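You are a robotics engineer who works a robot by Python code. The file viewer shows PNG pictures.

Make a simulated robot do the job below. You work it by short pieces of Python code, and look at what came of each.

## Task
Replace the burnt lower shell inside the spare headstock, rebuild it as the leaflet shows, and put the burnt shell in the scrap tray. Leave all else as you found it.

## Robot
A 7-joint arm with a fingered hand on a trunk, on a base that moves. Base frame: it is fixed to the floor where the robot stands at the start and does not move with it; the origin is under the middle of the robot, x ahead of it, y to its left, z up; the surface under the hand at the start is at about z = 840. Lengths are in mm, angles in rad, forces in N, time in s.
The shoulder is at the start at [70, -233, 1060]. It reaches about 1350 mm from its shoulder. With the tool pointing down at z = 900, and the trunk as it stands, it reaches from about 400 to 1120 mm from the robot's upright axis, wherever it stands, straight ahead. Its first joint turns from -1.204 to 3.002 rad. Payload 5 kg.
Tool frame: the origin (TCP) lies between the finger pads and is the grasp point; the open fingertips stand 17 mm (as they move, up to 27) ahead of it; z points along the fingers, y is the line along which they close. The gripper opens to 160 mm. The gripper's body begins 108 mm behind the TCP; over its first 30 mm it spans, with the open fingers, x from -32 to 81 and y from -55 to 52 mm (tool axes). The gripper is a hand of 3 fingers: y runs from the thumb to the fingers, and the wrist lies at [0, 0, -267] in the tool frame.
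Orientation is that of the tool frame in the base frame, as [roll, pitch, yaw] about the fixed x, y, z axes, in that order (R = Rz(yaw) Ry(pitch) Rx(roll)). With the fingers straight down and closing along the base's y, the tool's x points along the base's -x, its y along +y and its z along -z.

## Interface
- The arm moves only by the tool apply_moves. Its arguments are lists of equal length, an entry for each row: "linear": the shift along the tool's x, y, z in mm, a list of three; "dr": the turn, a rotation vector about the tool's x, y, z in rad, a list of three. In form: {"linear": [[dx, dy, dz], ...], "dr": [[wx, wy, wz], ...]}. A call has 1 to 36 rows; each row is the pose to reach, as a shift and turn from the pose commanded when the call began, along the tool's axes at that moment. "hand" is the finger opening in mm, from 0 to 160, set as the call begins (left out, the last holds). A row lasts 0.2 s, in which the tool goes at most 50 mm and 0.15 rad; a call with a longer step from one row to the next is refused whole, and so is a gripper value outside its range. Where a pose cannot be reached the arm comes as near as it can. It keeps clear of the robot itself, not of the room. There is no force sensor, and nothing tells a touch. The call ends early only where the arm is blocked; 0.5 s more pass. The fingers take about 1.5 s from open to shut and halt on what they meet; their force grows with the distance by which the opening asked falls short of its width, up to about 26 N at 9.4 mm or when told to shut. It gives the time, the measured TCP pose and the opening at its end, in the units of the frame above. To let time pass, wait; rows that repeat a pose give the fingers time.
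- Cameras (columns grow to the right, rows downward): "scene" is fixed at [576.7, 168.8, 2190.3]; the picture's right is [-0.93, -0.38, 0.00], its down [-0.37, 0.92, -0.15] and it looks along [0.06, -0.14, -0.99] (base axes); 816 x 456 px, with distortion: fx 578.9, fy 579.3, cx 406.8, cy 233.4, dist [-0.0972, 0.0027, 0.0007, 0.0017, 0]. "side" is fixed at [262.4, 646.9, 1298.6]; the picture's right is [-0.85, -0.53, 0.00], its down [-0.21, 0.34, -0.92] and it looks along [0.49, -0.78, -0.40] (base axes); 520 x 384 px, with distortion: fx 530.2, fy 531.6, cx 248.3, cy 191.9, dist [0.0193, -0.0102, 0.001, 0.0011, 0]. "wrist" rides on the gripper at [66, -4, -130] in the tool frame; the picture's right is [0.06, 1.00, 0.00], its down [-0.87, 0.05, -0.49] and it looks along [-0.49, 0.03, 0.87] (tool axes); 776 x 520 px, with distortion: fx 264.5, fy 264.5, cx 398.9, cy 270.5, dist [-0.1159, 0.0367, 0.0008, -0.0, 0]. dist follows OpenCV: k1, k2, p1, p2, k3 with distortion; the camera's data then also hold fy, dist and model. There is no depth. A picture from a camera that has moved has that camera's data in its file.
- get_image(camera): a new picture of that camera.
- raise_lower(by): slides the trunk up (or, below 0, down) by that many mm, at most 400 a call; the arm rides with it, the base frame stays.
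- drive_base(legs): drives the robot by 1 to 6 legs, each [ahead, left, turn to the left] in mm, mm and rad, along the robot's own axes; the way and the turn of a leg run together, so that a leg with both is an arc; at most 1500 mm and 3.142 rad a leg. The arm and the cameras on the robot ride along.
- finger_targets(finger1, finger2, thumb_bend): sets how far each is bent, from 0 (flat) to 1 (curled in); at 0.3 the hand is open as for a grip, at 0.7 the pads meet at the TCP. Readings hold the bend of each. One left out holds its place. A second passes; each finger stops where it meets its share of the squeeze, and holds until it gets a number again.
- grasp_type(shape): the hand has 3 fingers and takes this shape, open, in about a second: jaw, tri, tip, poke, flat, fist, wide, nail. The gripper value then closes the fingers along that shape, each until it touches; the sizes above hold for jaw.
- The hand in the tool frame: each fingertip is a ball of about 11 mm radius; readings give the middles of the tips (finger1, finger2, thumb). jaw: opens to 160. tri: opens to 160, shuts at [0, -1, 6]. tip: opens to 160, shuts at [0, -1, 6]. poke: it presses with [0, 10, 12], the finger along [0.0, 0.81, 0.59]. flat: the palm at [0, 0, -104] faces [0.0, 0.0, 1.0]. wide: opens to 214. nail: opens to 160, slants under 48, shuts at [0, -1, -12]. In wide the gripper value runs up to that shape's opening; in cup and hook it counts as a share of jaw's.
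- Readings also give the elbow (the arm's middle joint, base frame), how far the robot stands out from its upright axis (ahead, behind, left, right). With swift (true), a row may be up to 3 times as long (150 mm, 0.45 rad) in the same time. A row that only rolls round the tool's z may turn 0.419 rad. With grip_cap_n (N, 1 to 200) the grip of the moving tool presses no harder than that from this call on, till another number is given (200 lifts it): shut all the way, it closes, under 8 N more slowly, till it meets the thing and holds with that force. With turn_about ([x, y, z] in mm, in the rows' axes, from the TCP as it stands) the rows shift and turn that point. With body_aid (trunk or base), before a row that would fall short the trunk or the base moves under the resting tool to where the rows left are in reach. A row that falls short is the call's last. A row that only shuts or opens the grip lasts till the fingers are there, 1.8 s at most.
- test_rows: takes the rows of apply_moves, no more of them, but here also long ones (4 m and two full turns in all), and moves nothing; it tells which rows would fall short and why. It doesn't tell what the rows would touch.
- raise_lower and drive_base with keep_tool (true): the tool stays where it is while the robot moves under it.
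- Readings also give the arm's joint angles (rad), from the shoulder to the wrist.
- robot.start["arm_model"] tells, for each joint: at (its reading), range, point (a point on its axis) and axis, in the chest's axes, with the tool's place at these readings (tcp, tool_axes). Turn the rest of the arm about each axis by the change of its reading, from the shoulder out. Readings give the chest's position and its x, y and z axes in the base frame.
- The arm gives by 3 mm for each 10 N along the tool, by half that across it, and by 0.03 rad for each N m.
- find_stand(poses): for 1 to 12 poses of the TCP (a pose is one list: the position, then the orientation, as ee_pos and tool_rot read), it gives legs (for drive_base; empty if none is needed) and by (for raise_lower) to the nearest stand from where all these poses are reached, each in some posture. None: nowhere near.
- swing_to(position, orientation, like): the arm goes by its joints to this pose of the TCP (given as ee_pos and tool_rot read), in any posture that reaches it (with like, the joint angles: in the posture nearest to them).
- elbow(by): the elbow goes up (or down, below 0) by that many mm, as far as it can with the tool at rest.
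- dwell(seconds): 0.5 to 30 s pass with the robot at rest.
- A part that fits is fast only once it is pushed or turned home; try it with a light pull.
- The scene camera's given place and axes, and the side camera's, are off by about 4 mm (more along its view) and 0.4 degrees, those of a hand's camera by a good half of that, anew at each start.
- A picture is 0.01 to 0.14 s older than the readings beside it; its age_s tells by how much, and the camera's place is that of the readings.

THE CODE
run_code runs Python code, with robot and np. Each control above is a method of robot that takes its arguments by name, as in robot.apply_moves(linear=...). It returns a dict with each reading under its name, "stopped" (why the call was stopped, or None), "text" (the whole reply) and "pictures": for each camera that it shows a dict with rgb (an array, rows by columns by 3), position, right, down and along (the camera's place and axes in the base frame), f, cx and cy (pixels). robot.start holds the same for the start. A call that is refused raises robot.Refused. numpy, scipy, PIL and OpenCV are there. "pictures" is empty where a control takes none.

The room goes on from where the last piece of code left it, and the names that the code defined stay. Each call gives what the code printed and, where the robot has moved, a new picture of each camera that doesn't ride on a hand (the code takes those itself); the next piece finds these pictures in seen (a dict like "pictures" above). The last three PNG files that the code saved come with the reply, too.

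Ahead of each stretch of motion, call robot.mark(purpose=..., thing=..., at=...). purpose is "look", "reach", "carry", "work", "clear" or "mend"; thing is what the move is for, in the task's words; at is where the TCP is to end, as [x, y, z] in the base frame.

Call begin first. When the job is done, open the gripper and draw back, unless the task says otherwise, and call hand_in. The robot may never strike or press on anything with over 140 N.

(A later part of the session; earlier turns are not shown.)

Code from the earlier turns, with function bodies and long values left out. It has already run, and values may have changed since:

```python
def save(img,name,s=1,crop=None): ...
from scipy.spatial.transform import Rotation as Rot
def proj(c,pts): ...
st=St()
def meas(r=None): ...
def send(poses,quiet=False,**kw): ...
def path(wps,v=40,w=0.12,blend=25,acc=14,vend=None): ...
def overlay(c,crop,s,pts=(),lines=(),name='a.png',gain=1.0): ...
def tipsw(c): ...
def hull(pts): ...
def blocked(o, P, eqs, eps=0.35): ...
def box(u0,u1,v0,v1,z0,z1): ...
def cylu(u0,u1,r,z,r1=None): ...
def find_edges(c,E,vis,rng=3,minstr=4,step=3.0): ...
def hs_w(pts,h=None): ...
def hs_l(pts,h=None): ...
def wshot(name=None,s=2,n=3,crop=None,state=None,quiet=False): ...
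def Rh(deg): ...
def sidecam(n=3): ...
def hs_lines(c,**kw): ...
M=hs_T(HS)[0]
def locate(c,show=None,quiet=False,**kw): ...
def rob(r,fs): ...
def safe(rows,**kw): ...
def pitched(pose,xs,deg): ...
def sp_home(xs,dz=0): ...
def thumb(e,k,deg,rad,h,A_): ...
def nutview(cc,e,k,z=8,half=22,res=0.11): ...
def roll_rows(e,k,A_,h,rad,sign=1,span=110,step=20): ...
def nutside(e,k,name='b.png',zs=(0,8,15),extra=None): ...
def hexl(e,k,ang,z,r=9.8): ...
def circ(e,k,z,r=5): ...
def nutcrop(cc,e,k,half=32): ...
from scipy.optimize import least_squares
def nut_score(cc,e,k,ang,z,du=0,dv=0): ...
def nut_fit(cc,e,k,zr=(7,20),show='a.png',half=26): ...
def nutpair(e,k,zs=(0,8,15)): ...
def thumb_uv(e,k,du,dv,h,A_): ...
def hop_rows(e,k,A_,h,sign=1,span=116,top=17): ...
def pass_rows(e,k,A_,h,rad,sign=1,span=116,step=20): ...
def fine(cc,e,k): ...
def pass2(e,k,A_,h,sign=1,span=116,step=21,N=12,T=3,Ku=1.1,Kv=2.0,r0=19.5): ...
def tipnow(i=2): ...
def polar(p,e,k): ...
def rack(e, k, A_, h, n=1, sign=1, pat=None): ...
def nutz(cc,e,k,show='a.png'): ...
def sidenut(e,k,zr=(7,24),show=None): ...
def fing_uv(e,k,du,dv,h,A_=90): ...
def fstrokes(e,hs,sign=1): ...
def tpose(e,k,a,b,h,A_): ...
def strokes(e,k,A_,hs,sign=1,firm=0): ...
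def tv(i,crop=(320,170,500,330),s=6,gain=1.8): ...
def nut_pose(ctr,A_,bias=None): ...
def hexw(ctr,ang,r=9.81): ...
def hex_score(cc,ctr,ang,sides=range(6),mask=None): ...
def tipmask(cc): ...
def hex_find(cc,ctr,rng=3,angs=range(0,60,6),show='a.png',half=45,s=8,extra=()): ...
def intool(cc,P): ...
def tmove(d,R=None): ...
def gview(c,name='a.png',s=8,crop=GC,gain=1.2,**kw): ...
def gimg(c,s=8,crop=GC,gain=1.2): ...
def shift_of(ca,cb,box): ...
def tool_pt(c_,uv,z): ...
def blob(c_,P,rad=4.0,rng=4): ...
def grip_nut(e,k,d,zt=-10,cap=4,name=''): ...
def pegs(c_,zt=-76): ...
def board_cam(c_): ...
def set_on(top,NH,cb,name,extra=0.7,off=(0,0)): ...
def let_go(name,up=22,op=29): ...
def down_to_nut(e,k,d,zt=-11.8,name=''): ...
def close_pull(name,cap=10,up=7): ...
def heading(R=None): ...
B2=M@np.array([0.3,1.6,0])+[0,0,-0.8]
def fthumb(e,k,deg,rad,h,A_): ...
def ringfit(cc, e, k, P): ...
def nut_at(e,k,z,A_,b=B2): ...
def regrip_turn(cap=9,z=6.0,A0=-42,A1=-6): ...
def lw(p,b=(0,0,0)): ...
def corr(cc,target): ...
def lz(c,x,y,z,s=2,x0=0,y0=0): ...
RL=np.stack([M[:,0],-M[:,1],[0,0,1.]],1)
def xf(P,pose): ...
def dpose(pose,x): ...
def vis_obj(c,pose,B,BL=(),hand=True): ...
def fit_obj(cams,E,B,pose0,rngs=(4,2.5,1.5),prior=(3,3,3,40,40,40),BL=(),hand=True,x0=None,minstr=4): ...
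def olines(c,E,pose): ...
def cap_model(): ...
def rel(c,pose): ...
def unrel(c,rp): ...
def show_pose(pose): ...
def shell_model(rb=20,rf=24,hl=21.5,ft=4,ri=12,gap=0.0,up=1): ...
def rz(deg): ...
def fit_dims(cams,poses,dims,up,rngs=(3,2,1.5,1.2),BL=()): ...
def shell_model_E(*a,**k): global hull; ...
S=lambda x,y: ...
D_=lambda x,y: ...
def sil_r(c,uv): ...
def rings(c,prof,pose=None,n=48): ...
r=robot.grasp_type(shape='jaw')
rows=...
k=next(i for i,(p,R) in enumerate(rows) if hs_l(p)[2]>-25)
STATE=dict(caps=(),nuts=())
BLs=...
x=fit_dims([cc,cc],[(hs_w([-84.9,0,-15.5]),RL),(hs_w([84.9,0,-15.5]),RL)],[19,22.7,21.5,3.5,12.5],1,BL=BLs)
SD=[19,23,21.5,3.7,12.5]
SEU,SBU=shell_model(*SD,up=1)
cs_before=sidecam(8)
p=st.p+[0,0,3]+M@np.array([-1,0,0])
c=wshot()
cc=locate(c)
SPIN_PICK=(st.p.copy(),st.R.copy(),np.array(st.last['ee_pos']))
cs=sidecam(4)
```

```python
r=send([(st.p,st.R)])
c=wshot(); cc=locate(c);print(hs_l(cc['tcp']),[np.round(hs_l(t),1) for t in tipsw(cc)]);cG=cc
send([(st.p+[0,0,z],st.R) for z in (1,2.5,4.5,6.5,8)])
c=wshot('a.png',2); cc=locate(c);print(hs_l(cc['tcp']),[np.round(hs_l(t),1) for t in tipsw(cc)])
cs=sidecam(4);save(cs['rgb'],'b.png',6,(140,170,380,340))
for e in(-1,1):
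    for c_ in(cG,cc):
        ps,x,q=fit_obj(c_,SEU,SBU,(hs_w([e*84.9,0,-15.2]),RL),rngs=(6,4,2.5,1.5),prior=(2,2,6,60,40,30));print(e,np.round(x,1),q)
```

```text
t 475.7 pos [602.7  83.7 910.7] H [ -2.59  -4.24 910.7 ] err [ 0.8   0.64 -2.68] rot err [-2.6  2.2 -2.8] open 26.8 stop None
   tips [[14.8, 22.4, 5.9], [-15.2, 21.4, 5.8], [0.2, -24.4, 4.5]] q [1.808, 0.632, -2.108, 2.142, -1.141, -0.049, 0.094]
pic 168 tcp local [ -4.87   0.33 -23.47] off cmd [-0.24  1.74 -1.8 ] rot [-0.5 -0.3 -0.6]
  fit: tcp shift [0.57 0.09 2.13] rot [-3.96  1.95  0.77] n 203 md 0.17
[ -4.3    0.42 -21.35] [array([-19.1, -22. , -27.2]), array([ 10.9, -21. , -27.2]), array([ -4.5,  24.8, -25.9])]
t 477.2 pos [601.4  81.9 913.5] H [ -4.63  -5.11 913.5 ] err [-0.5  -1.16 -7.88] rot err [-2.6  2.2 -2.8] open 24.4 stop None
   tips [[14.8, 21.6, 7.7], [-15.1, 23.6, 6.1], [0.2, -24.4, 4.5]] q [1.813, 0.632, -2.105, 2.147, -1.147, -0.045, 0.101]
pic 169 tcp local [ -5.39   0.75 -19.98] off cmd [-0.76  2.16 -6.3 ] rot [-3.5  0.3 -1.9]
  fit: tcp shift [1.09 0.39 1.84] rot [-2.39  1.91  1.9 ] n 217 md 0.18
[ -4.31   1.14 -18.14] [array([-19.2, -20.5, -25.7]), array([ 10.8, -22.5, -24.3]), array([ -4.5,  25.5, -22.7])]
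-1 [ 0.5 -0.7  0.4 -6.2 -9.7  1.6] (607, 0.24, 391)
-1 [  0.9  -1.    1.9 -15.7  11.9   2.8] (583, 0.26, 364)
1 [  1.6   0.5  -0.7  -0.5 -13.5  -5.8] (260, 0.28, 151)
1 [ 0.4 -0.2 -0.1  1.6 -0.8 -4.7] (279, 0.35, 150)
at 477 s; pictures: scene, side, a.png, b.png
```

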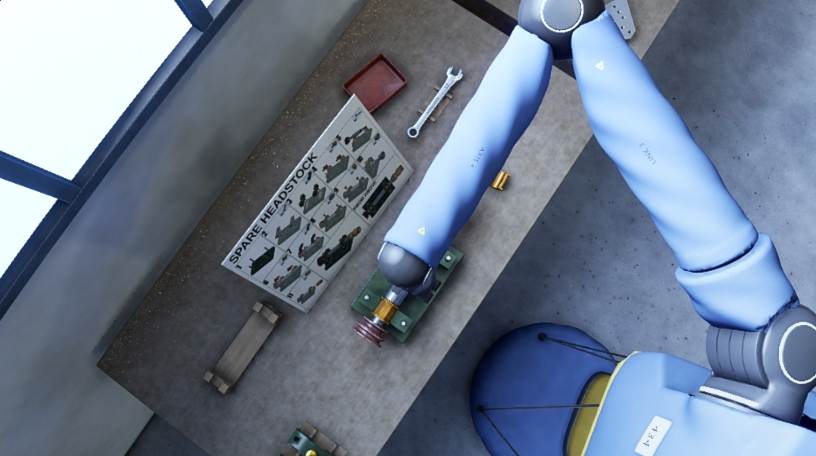

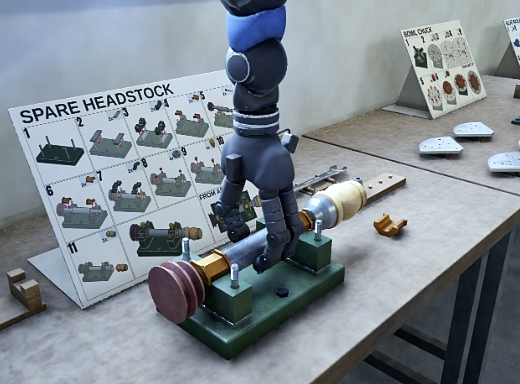

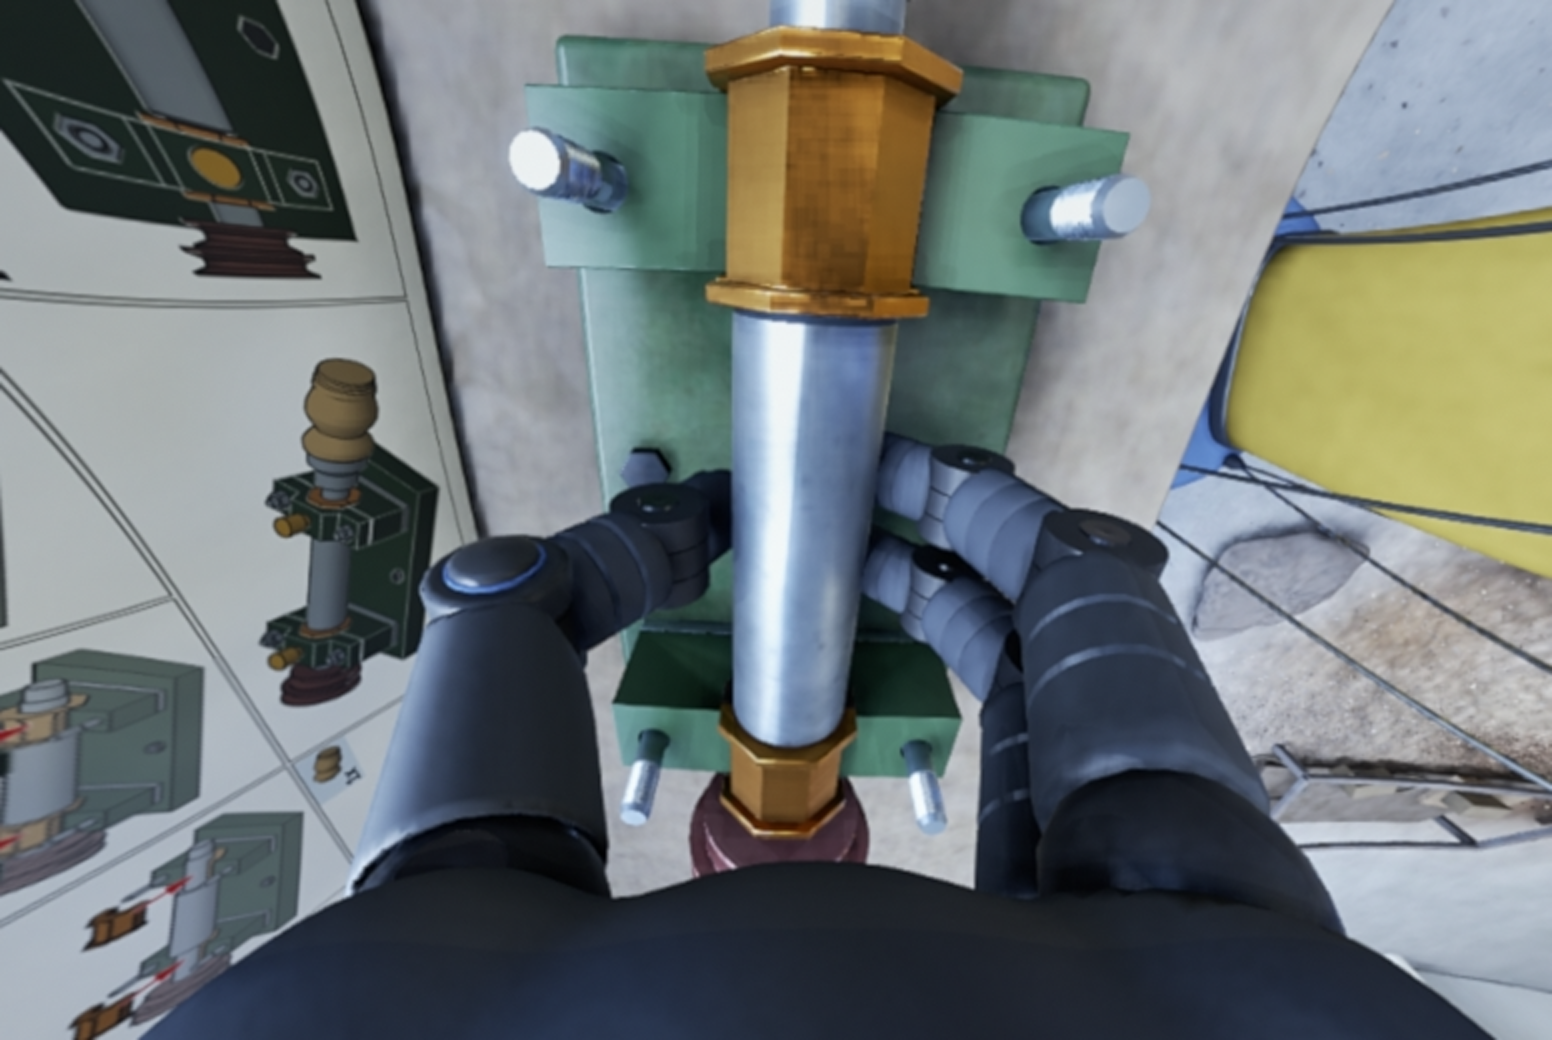

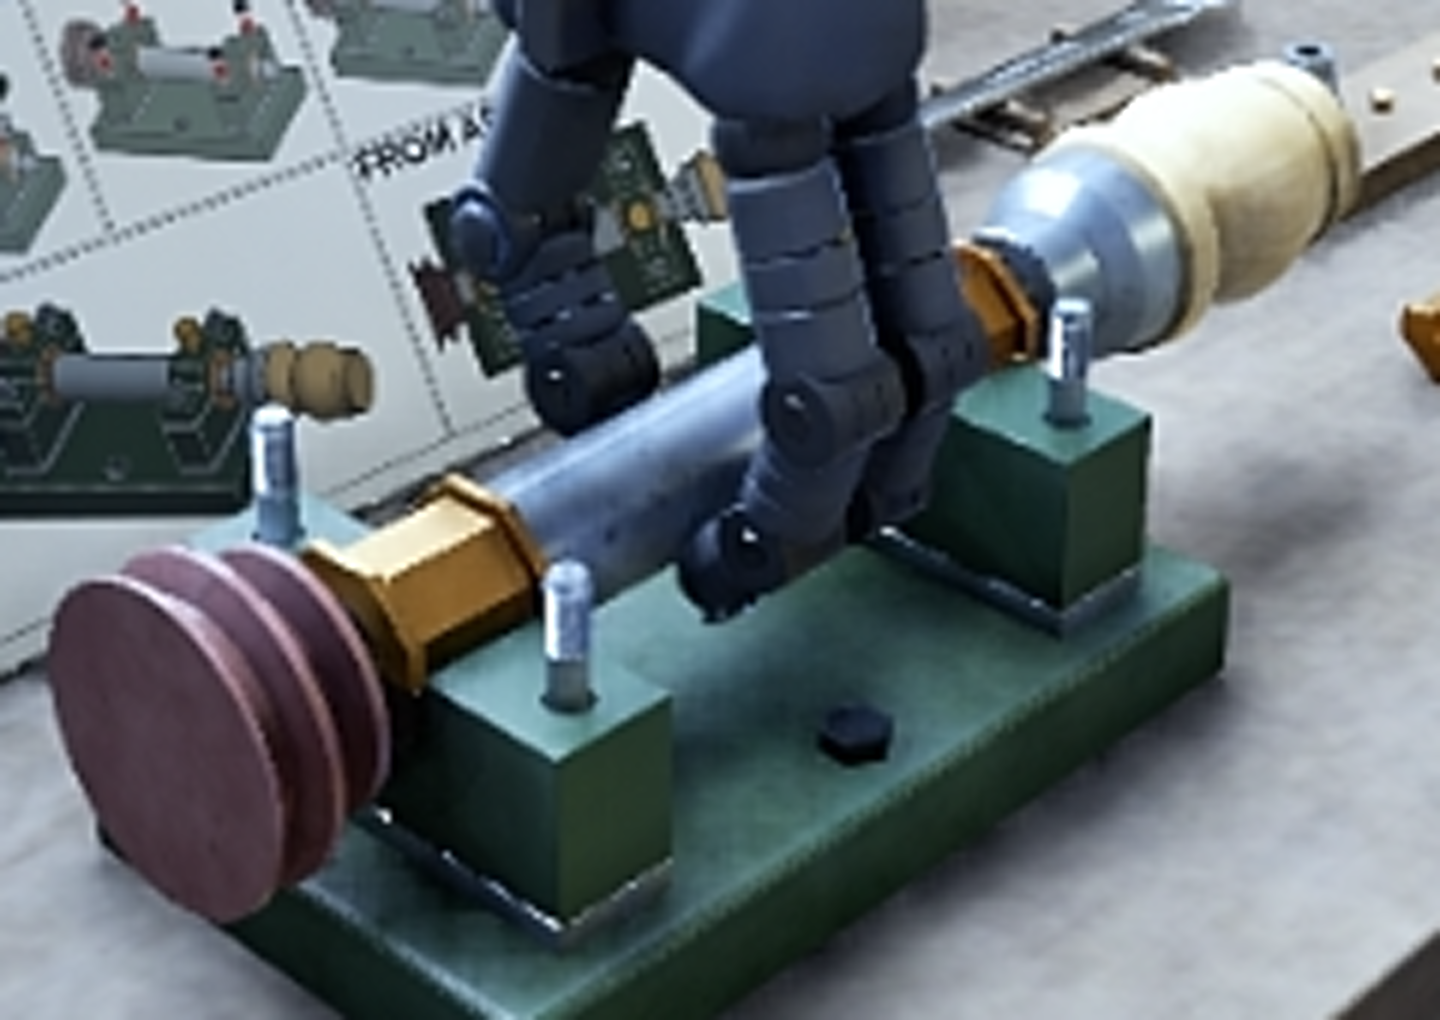

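```python
LP=np.array([(157,37.5),(154,37.5),(147,27),(140,37.5),(137,37.5),(136.9,30),(130,22),(122,30),(119,30),(118.9,12.3),(61.1,12.3),(61,18),(-61,18),(-61.1,12.3),(-121.4,12.3),(-121.5,19),(-137,19),(-146,27),(-162,27),(-162.1,31.3),(-171,31.3),(-186,22.3),(-209,31.2),(-222,30),(-238,26.5),(-241,28),(-248,27)])
def lathe_edges(c,pose,prof=LP,rims=((157,37.5),(140,37.5),(137,37.5),(122,30),(119,30),(61,18),(-61,18),(-121.5,19),(-162,31.3))):
    o=(np.array(c['position'])-pose[0])@pose[1];rho=np.hypot(o[1],o[2]);ph=np.arctan2(o[2],o[1]);E=[]
    for (u0,r0),(u1,r1) in zip(prof[:-1],prof[1:]):
        if abs(u1-u0)<5 or u0>119: continue
        k=(r1-r0)/(u1-u0);rr=r0+k*(o[0]-u0)
        if abs(rr)>=rho: continue
        for sg in(1,-1):
            a=ph+sg*np.arccos(rr/rho);E.append([(u0,r0*np.cos(a),r0*np.sin(a)),(u1,r1*np.cos(a),r1*np.sin(a))])
    a=np.linspace(0,2*np.pi,25)
    for u,r in rims: E+=[[(u,r*np.cos(s_),r*np.sin(s_)),(u,r*np.cos(t_),r*np.sin(t_))] for s_,t_ in zip(a[:-1],a[1:])]
    return np.array(E,float)
def lathe_bodies(shells=True):
    a=np.linspace(0,2*np.pi,16,endpoint=False);B=[]
    for (u0,r0),(u1,r1) in zip(LP[:-1],LP[1:]):
        if abs(u1-u0)>1: B.append(hull([(u,(r-.8)*np.cos(t),(r-.8)*np.sin(t)) for u,r in((u0,r0),(u1,r1)) for t in a]))
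    if shells: B+=[hull(box(e*84.9-21.5,e*84.9+21.5,-22,22,0,20)) for e in(1,-1)]
    return B
LB=lathe_bodies()
def fit_spindle(cams,pose0,rngs=(4,2.5,1.5),prior=(4,4,8,1e-3,40,30),BL=(),x0=None,masks=None):
    x=np.zeros(6) if x0 is None else np.array(x0,float);prior=np.array(prior,float)
    for rg in rngs:
        ps=dpose(pose0,x);obs=[]
        for c_ in cams:
            E=lathe_edges(c_,ps);v0=vis_obj(c_,ps,LB,BL,True)
            def vis(P,uv,v0=v0,c_=c_):
                ok=v0(P,uv)
                if 'tips' not in c_:      # the hand as seen by a fixed camera
                    p_,R_=meas();o=R_.T@(np.array(c_['position'])-p_);ok&=~blocked(o,(P-p_)@R_,HANDBOX,eps=0.15)
                return ok
            I,S_,uv,nr=find_edges(c_,xf(E,ps),vis,rg,5,2.0)
            obs.append((c_,E[I,0]+(E[I,1]-E[I,0])*S_[:,None],uv,nr))
        def res(x): return np.concatenate([((proj(c_,xf(P,dpose(pose0,x)))-uv)*nr).sum(1) for c_,P,uv,nr in obs if len(P)])
        x=least_squares(lambda x:np.concatenate([rob(res(x),rg*.25)/0.7,x/prior]),x).x
    r=res(x);return dpose(pose0,x),x,(len(r),round(float(np.median(np.abs(r))),2))
HANDBOX=hull(box(-32,32,-70,70,-260,18))
SP0=(hs_w([0,0,-15.3]),RL)
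BLK=[hull(box(e*84.9-16.9,e*84.9+16.9,-62,62,-57,-15)) for e in(1,-1)]
for nm,cams in(('side before',[cs_before]),('side now',[cs]),('wrist before',[cG]),('wrist now',[cc])):
    ps,x,q=fit_spindle(cams,SP0,BL=BLK,prior=(1,1,8,1e-3,40,3));print(nm,np.round(x,1),q)
    if nm=='side now': overlay(cs,(140,170,380,340),6,lines=olines(cs,lathe_edges(cs,ps),ps),name='a.png')
overlay(cc,(300,0,500,450),3,lines=olines(cc,lathe_edges(cc,ps),ps),name='b.png')
```

```text
side before [-0.5 -0.1 -1.7  0.   2.4 -0.1] (239, 0.3)
side now [-0.3 -0.4 -0.   0.  15.   0.1] (242, 0.28)
wrist before [-0.4 -0.2  3.1  0.  25.1  2.8] (257, 0.33)
wrist now [-1.7 -0.7  5.3  0.  27.4  4.3] (274, 0.28)
at 477 s; pictures: a.png, b.png
```

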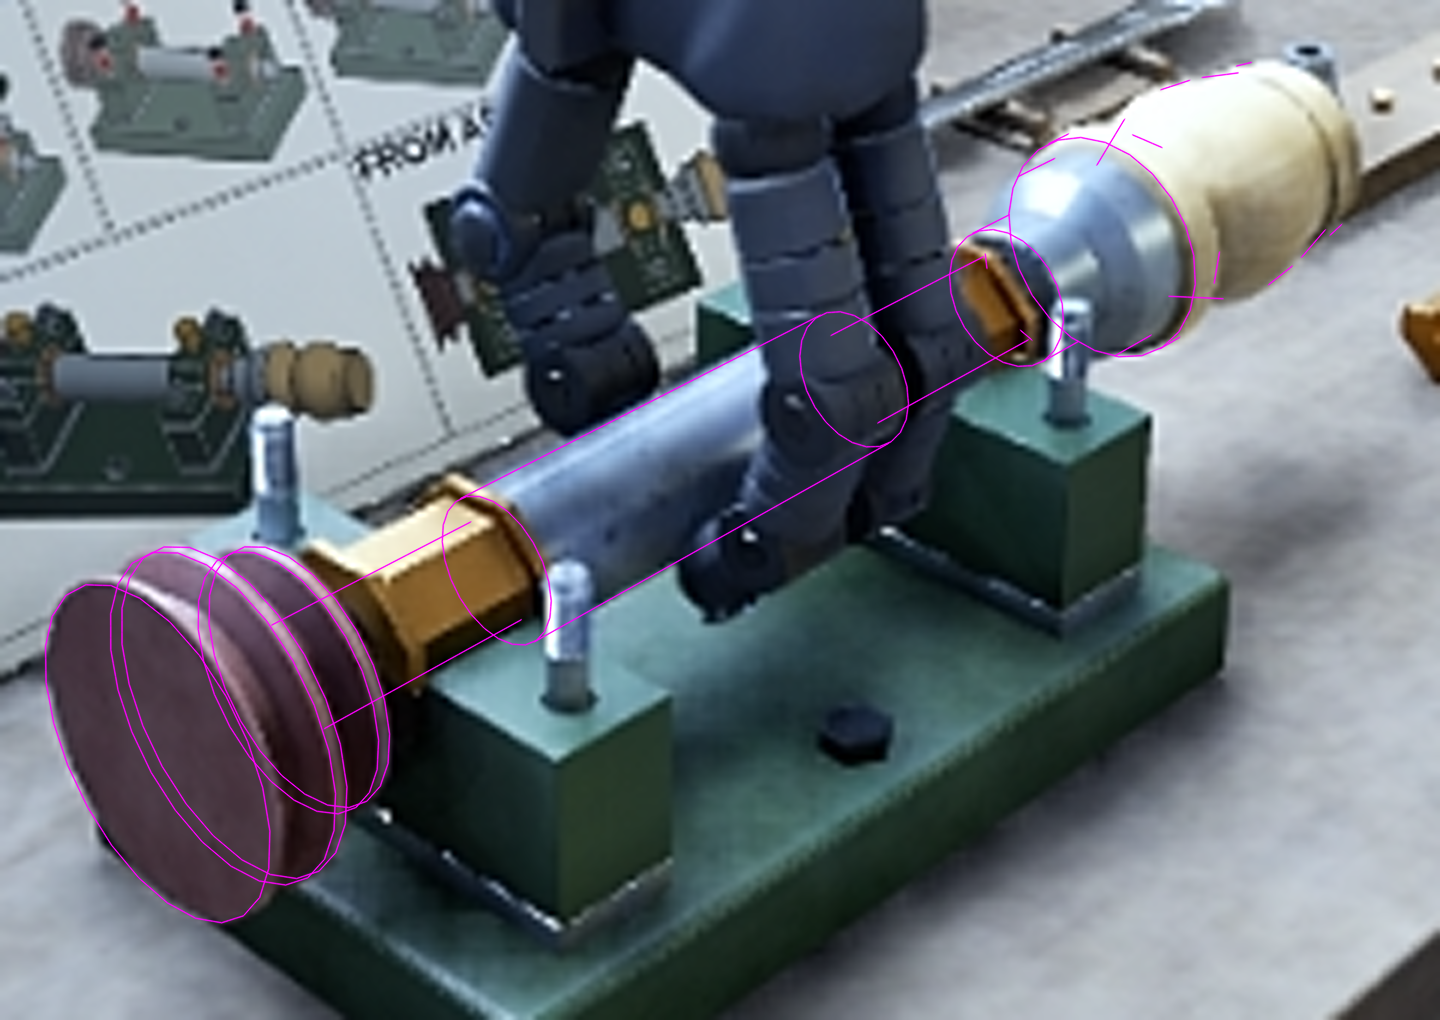

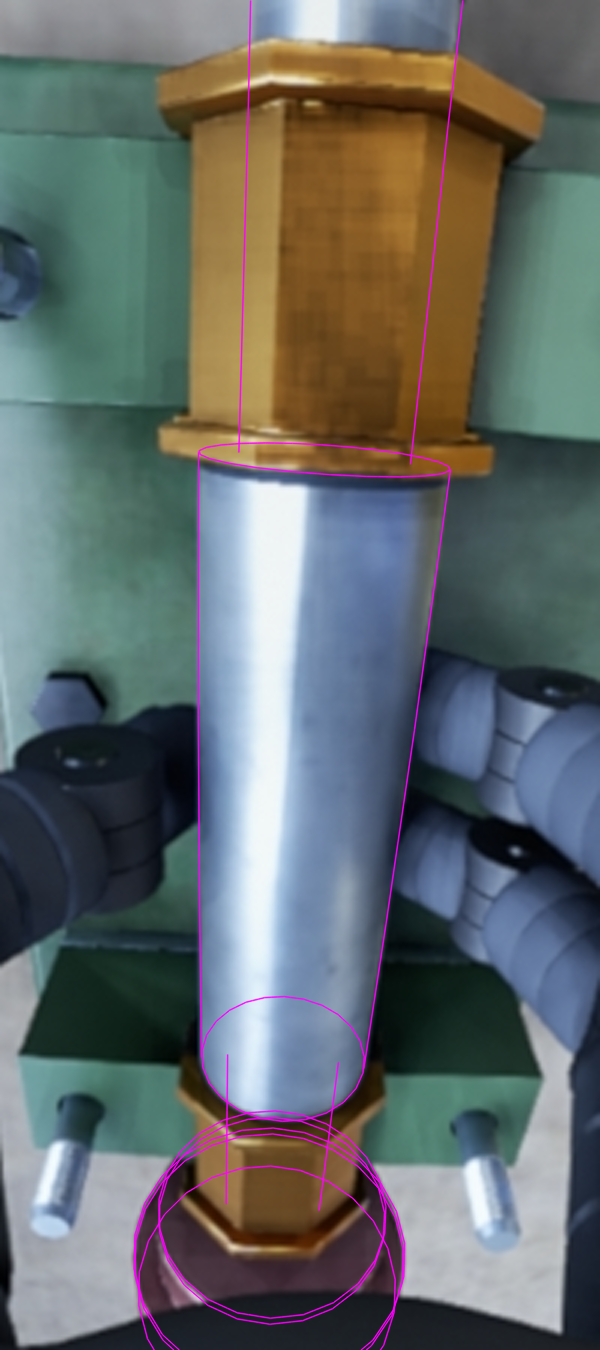

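```python
def spin_check(name='a.png',x0=None,ref=np.array([-0.5,-0.1,-1.7,0,2.4,-0.1])):
    global c,cc,cs
    c=wshot(quiet=True); cc=locate(c,quiet=True);cs=sidecam(4)
    ps,x,q=fit_spindle([cs],SP0,rngs=(6,4,2.5,1.5),BL=BLK,prior=(1,1,12,1e-3,60,5),x0=x0)
    print('tcp',np.round(hs_l(cc['tcp']),1),'tool rot',np.round(Rot.from_matrix(RL.T@cc['R']@Rh(90).T@RL).as_rotvec()*1000,1),'spindle',np.round(x-ref,1),q)
    overlay(cs,(140,150,380,340),6,lines=olines(cs,lathe_edges(cs,ps),ps),name=name);return x
send([(st.p+[0,0,z],st.R) for z in (1.5,3.5,5)])
xs_=spin_check(x0=[0,0,4,0,25,0])
save(c['rgb'],'b.png',2)
```

```text
t 478.2 pos [603.3  82.5 918.1] H [ -3.63  -3.39 918.1 ] err [ 1.4  -0.56 -8.28] rot err [-6.4 -1.2 -1.8] open 24.4 stop None
   tips [[15.3, 22.9, 5.8], [-15.1, 22.9, 7.1], [0.2, -23.4, 5.1]] q [1.819, 0.63, -2.101, 2.147, -1.154, -0.04, 0.101]
tcp [ -4.2   0.8 -13.9] tool rot [0.7 8.5 0.7] spindle [ 0.3 -0.4  5.5  0.  44.5  1.2] (238, 0.27)
at 478 s; pictures: scene, side, a.png, b.png
```

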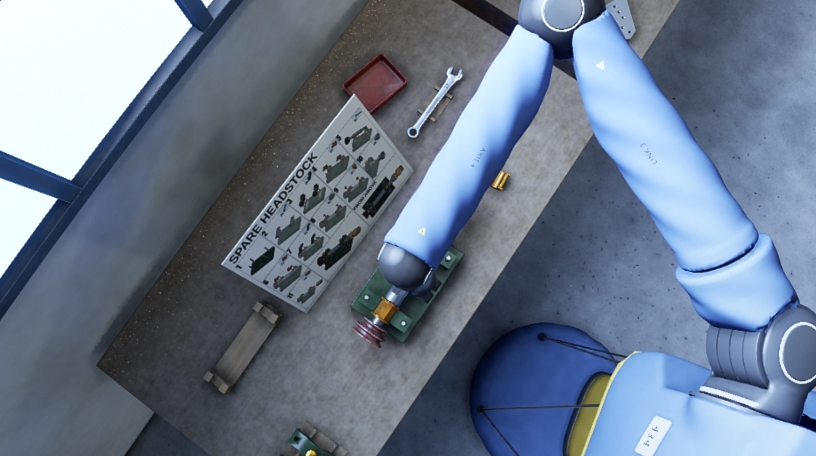

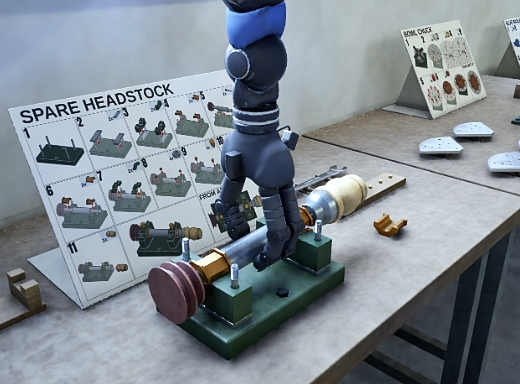

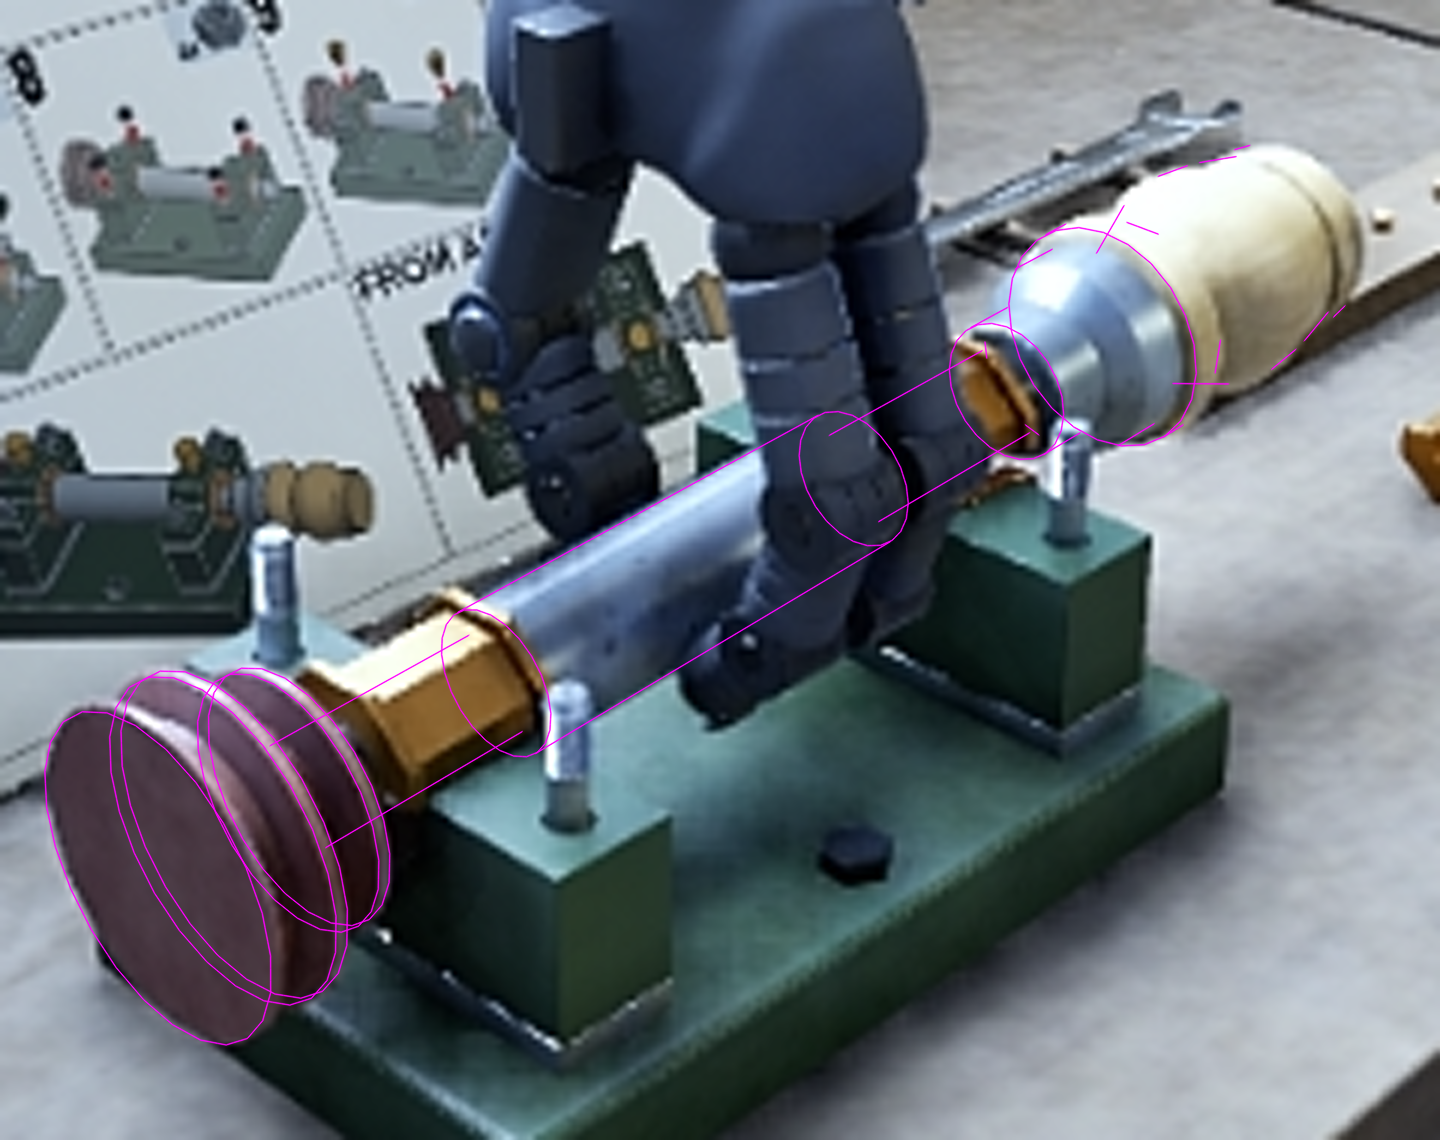

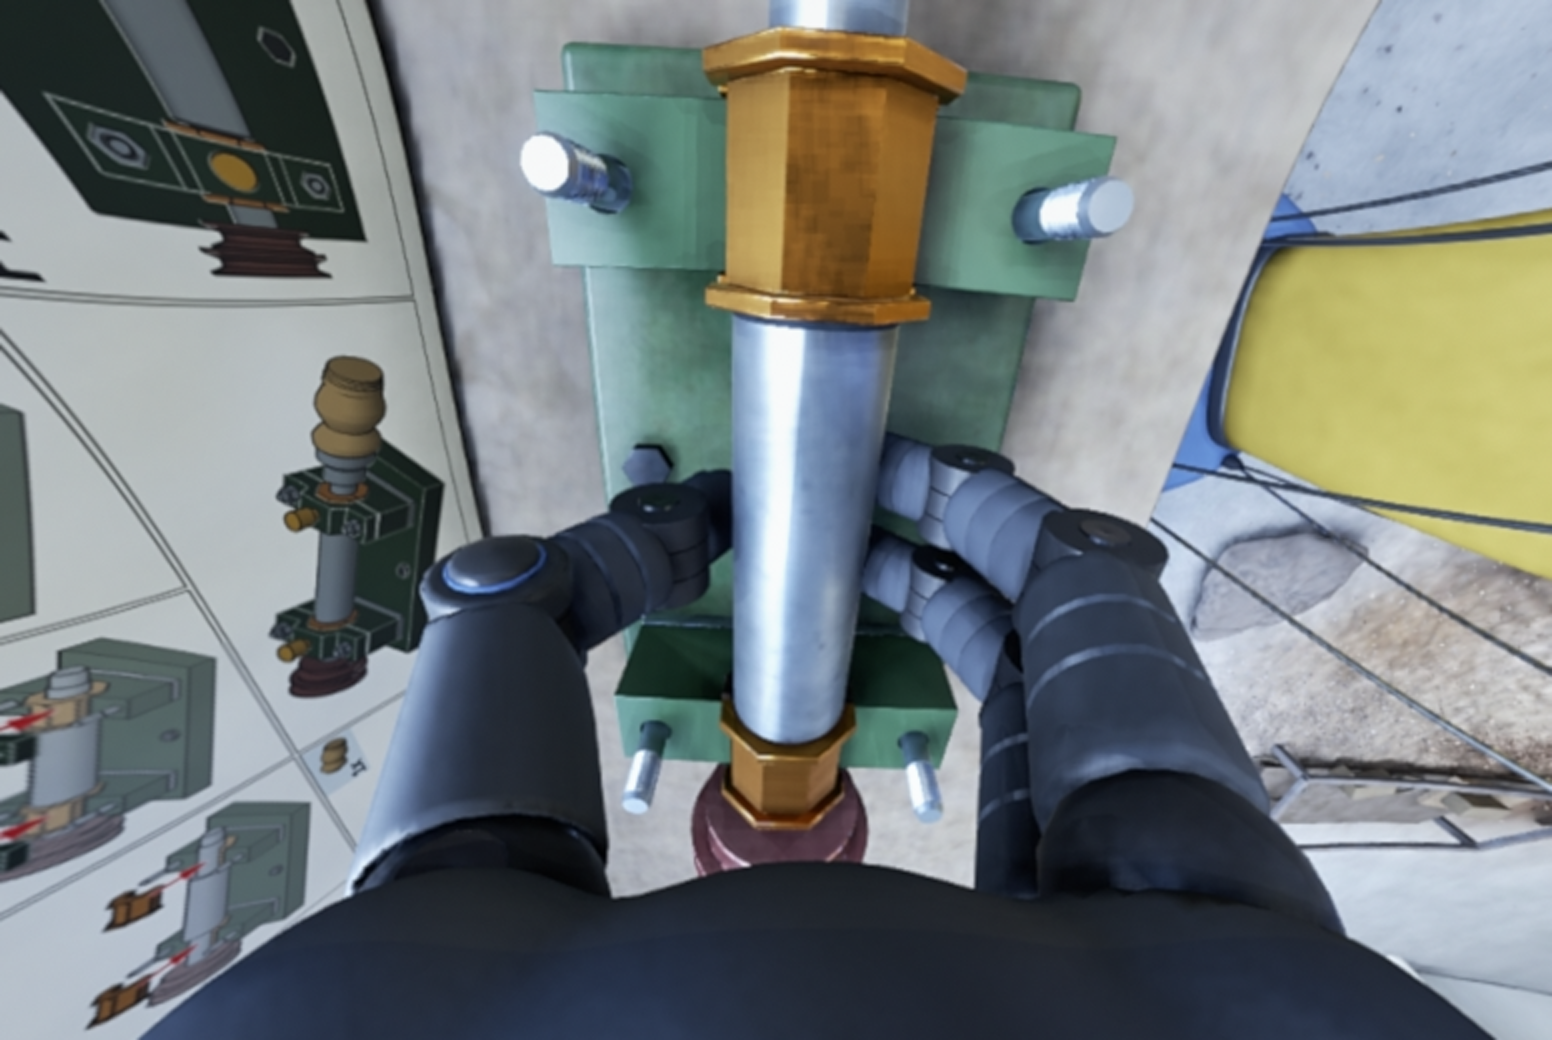

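```python
robot.mark(purpose='mend',thing='spindle',at=lw([20,0,-21]).tolist())
p0=SPIN_PICK[0]
send([(p0+[0,0,z],st.R) for z in (10,6,3,0.5,-0.5)],quiet=True)
send([(st.p,st.R)],hand=46,quiet=True)
p1=p0+M@np.array([24,0,-1.0])
send(path([(p1,st.R,12)]))
c=wshot(quiet=True); cc=locate(c);print(hs_l(cc['tcp']),[np.round(hs_l(t),1) for t in tipsw(cc)])
save(c['rgb'],'a.png',2)
for e in(-1,1):
    ps,x,q=fit_obj(cc,SEU,SBU,(hs_w([e*84.9,0,-15.2]),RL),rngs=(4,2.5,1.5),prior=(2,2,2,30,20,30));print(e,np.round(x,1),q)
```

```text
t 482.1 pos [607.  106.7 910.8] H [ 20.8   -5.06 910.8 ] err [-0.05  0.2  -1.58] rot err [-4.   0.3 -1.8] open 44.3 stop None
   tips [[14.4, 32.6, 7.2], [-14.7, 32.9, 7.0], [-0.2, -35.4, 5.3]] q [1.801, 0.585, -2.094, 2.121, -1.141, -0.04, 0.124]
  fit: tcp shift [-2.49  1.07  3.73] rot [-1.94  0.77  0.64] n 216 md 0.11
[ 18.1    0.03 -21.04] [array([  3.7, -32.6, -28.2]), array([ 32.8, -32.8, -28.2]), array([ 18.2,  35.4, -26.3])]
-1 [-0.5  0.3  0.7 -3.3 62.  -3.6] (333, 0.23, 214)
1 [ 1.2 -0.1 -0.4  0.9 -4.4 -8.4] (293, 0.32, 168)
at 482 s; pictures: scene, side, a.png
```

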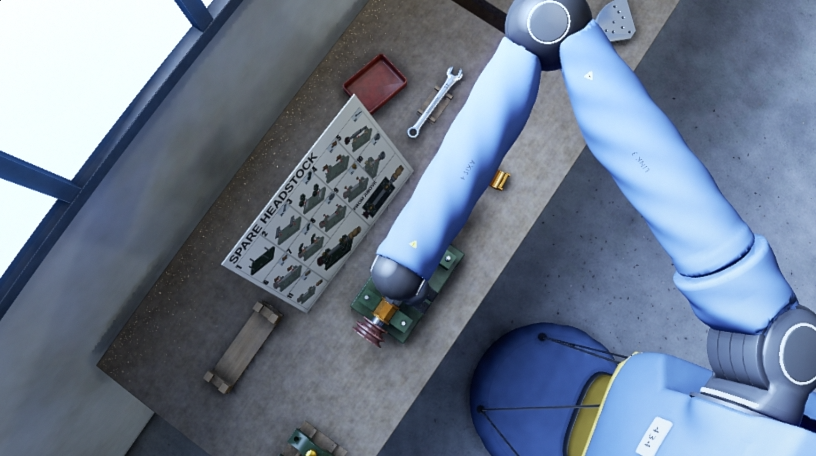

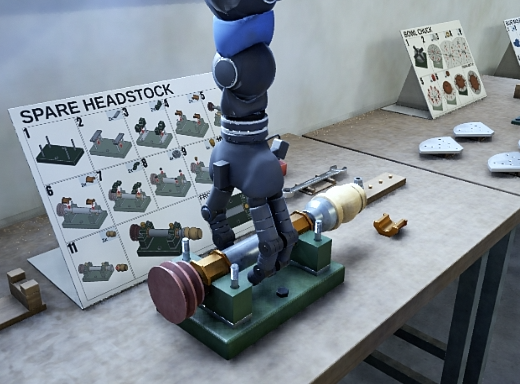

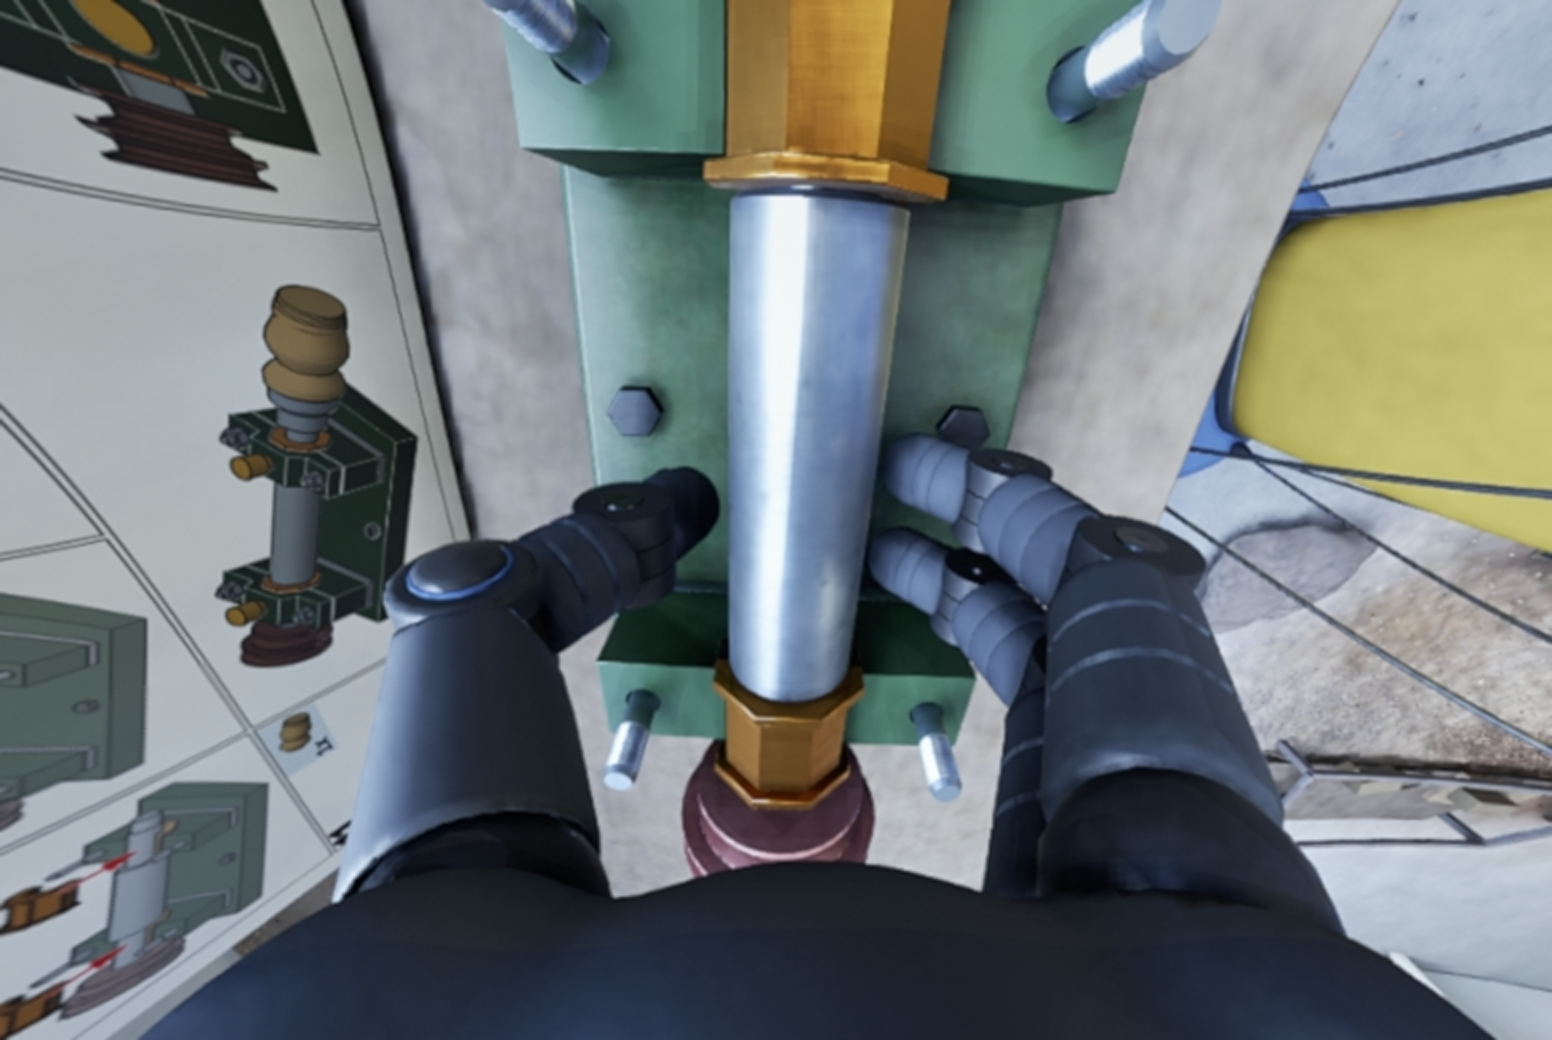

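```python
robot.mark(purpose='carry',thing='spindle',at=lw([360,221,-58]).tolist())
send([(st.p+M@np.array([1,0,0]),st.R)]*4,hand=0,grip_cap_n=200)
SPIN_PICK=(st.p.copy(),st.R.copy(),np.array(st.last['ee_pos']))
c=wshot(quiet=True); cG=locate(c);print(hs_l(cG['tcp']),[np.round(hs_l(t),1) for t in tipsw(cG)])
send([(st.p+[0,0,z],st.R) for z in (1.5,4,7,10,12.5,14)])
xs_=spin_check(x0=[0,0,5,0,0,0])
save(c['rgb'],'b.png',2)
```

```text
t 484.1 pos [608.6 107.9 908.3] H [ 22.32  -3.76 908.3 ] err [ 1.33  0.43 -4.08] rot err [-2.1 -0.1 -1.8] open 22.2 stop None
   tips [[15.5, 19.0, 5.8], [-15.7, 19.6, 6.4], [0.2, -21.7, 4.2]] q [1.796, 0.583, -2.094, 2.119, -1.14, -0.045, 0.122]
  fit: tcp shift [0.04 0.61 2.  ] rot [-2.71  0.87  0.64] n 223 md 0.1
[ 21.01   1.   -24.35] [array([  5.5, -18. , -30.1]), array([ 36.7, -18.6, -30.8]), array([ 20.8,  22.7, -28.5])]
t 485.9 pos [609.3 107.8 924.4] H [ 22.37  -3.06 924.4 ] err [ 2.03  0.33 -1.98] rot err [ 1.4 -3.  -2.8] open 20.2 stop None
   tips [[15.0, 21.7, 7.0], [-14.9, 18.9, 5.4], [-0.4, -21.0, 4.6]] q [1.822, 0.588, -2.089, 2.133, -1.143, -0.024, 0.133]
tcp [21.8  0.7 -7.2] tool rot [-0.9 -2.3 -2.7] spindle [  0.6  -0.2   0.5  -0.  -24.1   6.2] (141, 0.59)
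at 486 s; pictures: scene, side, a.png, b.png
```

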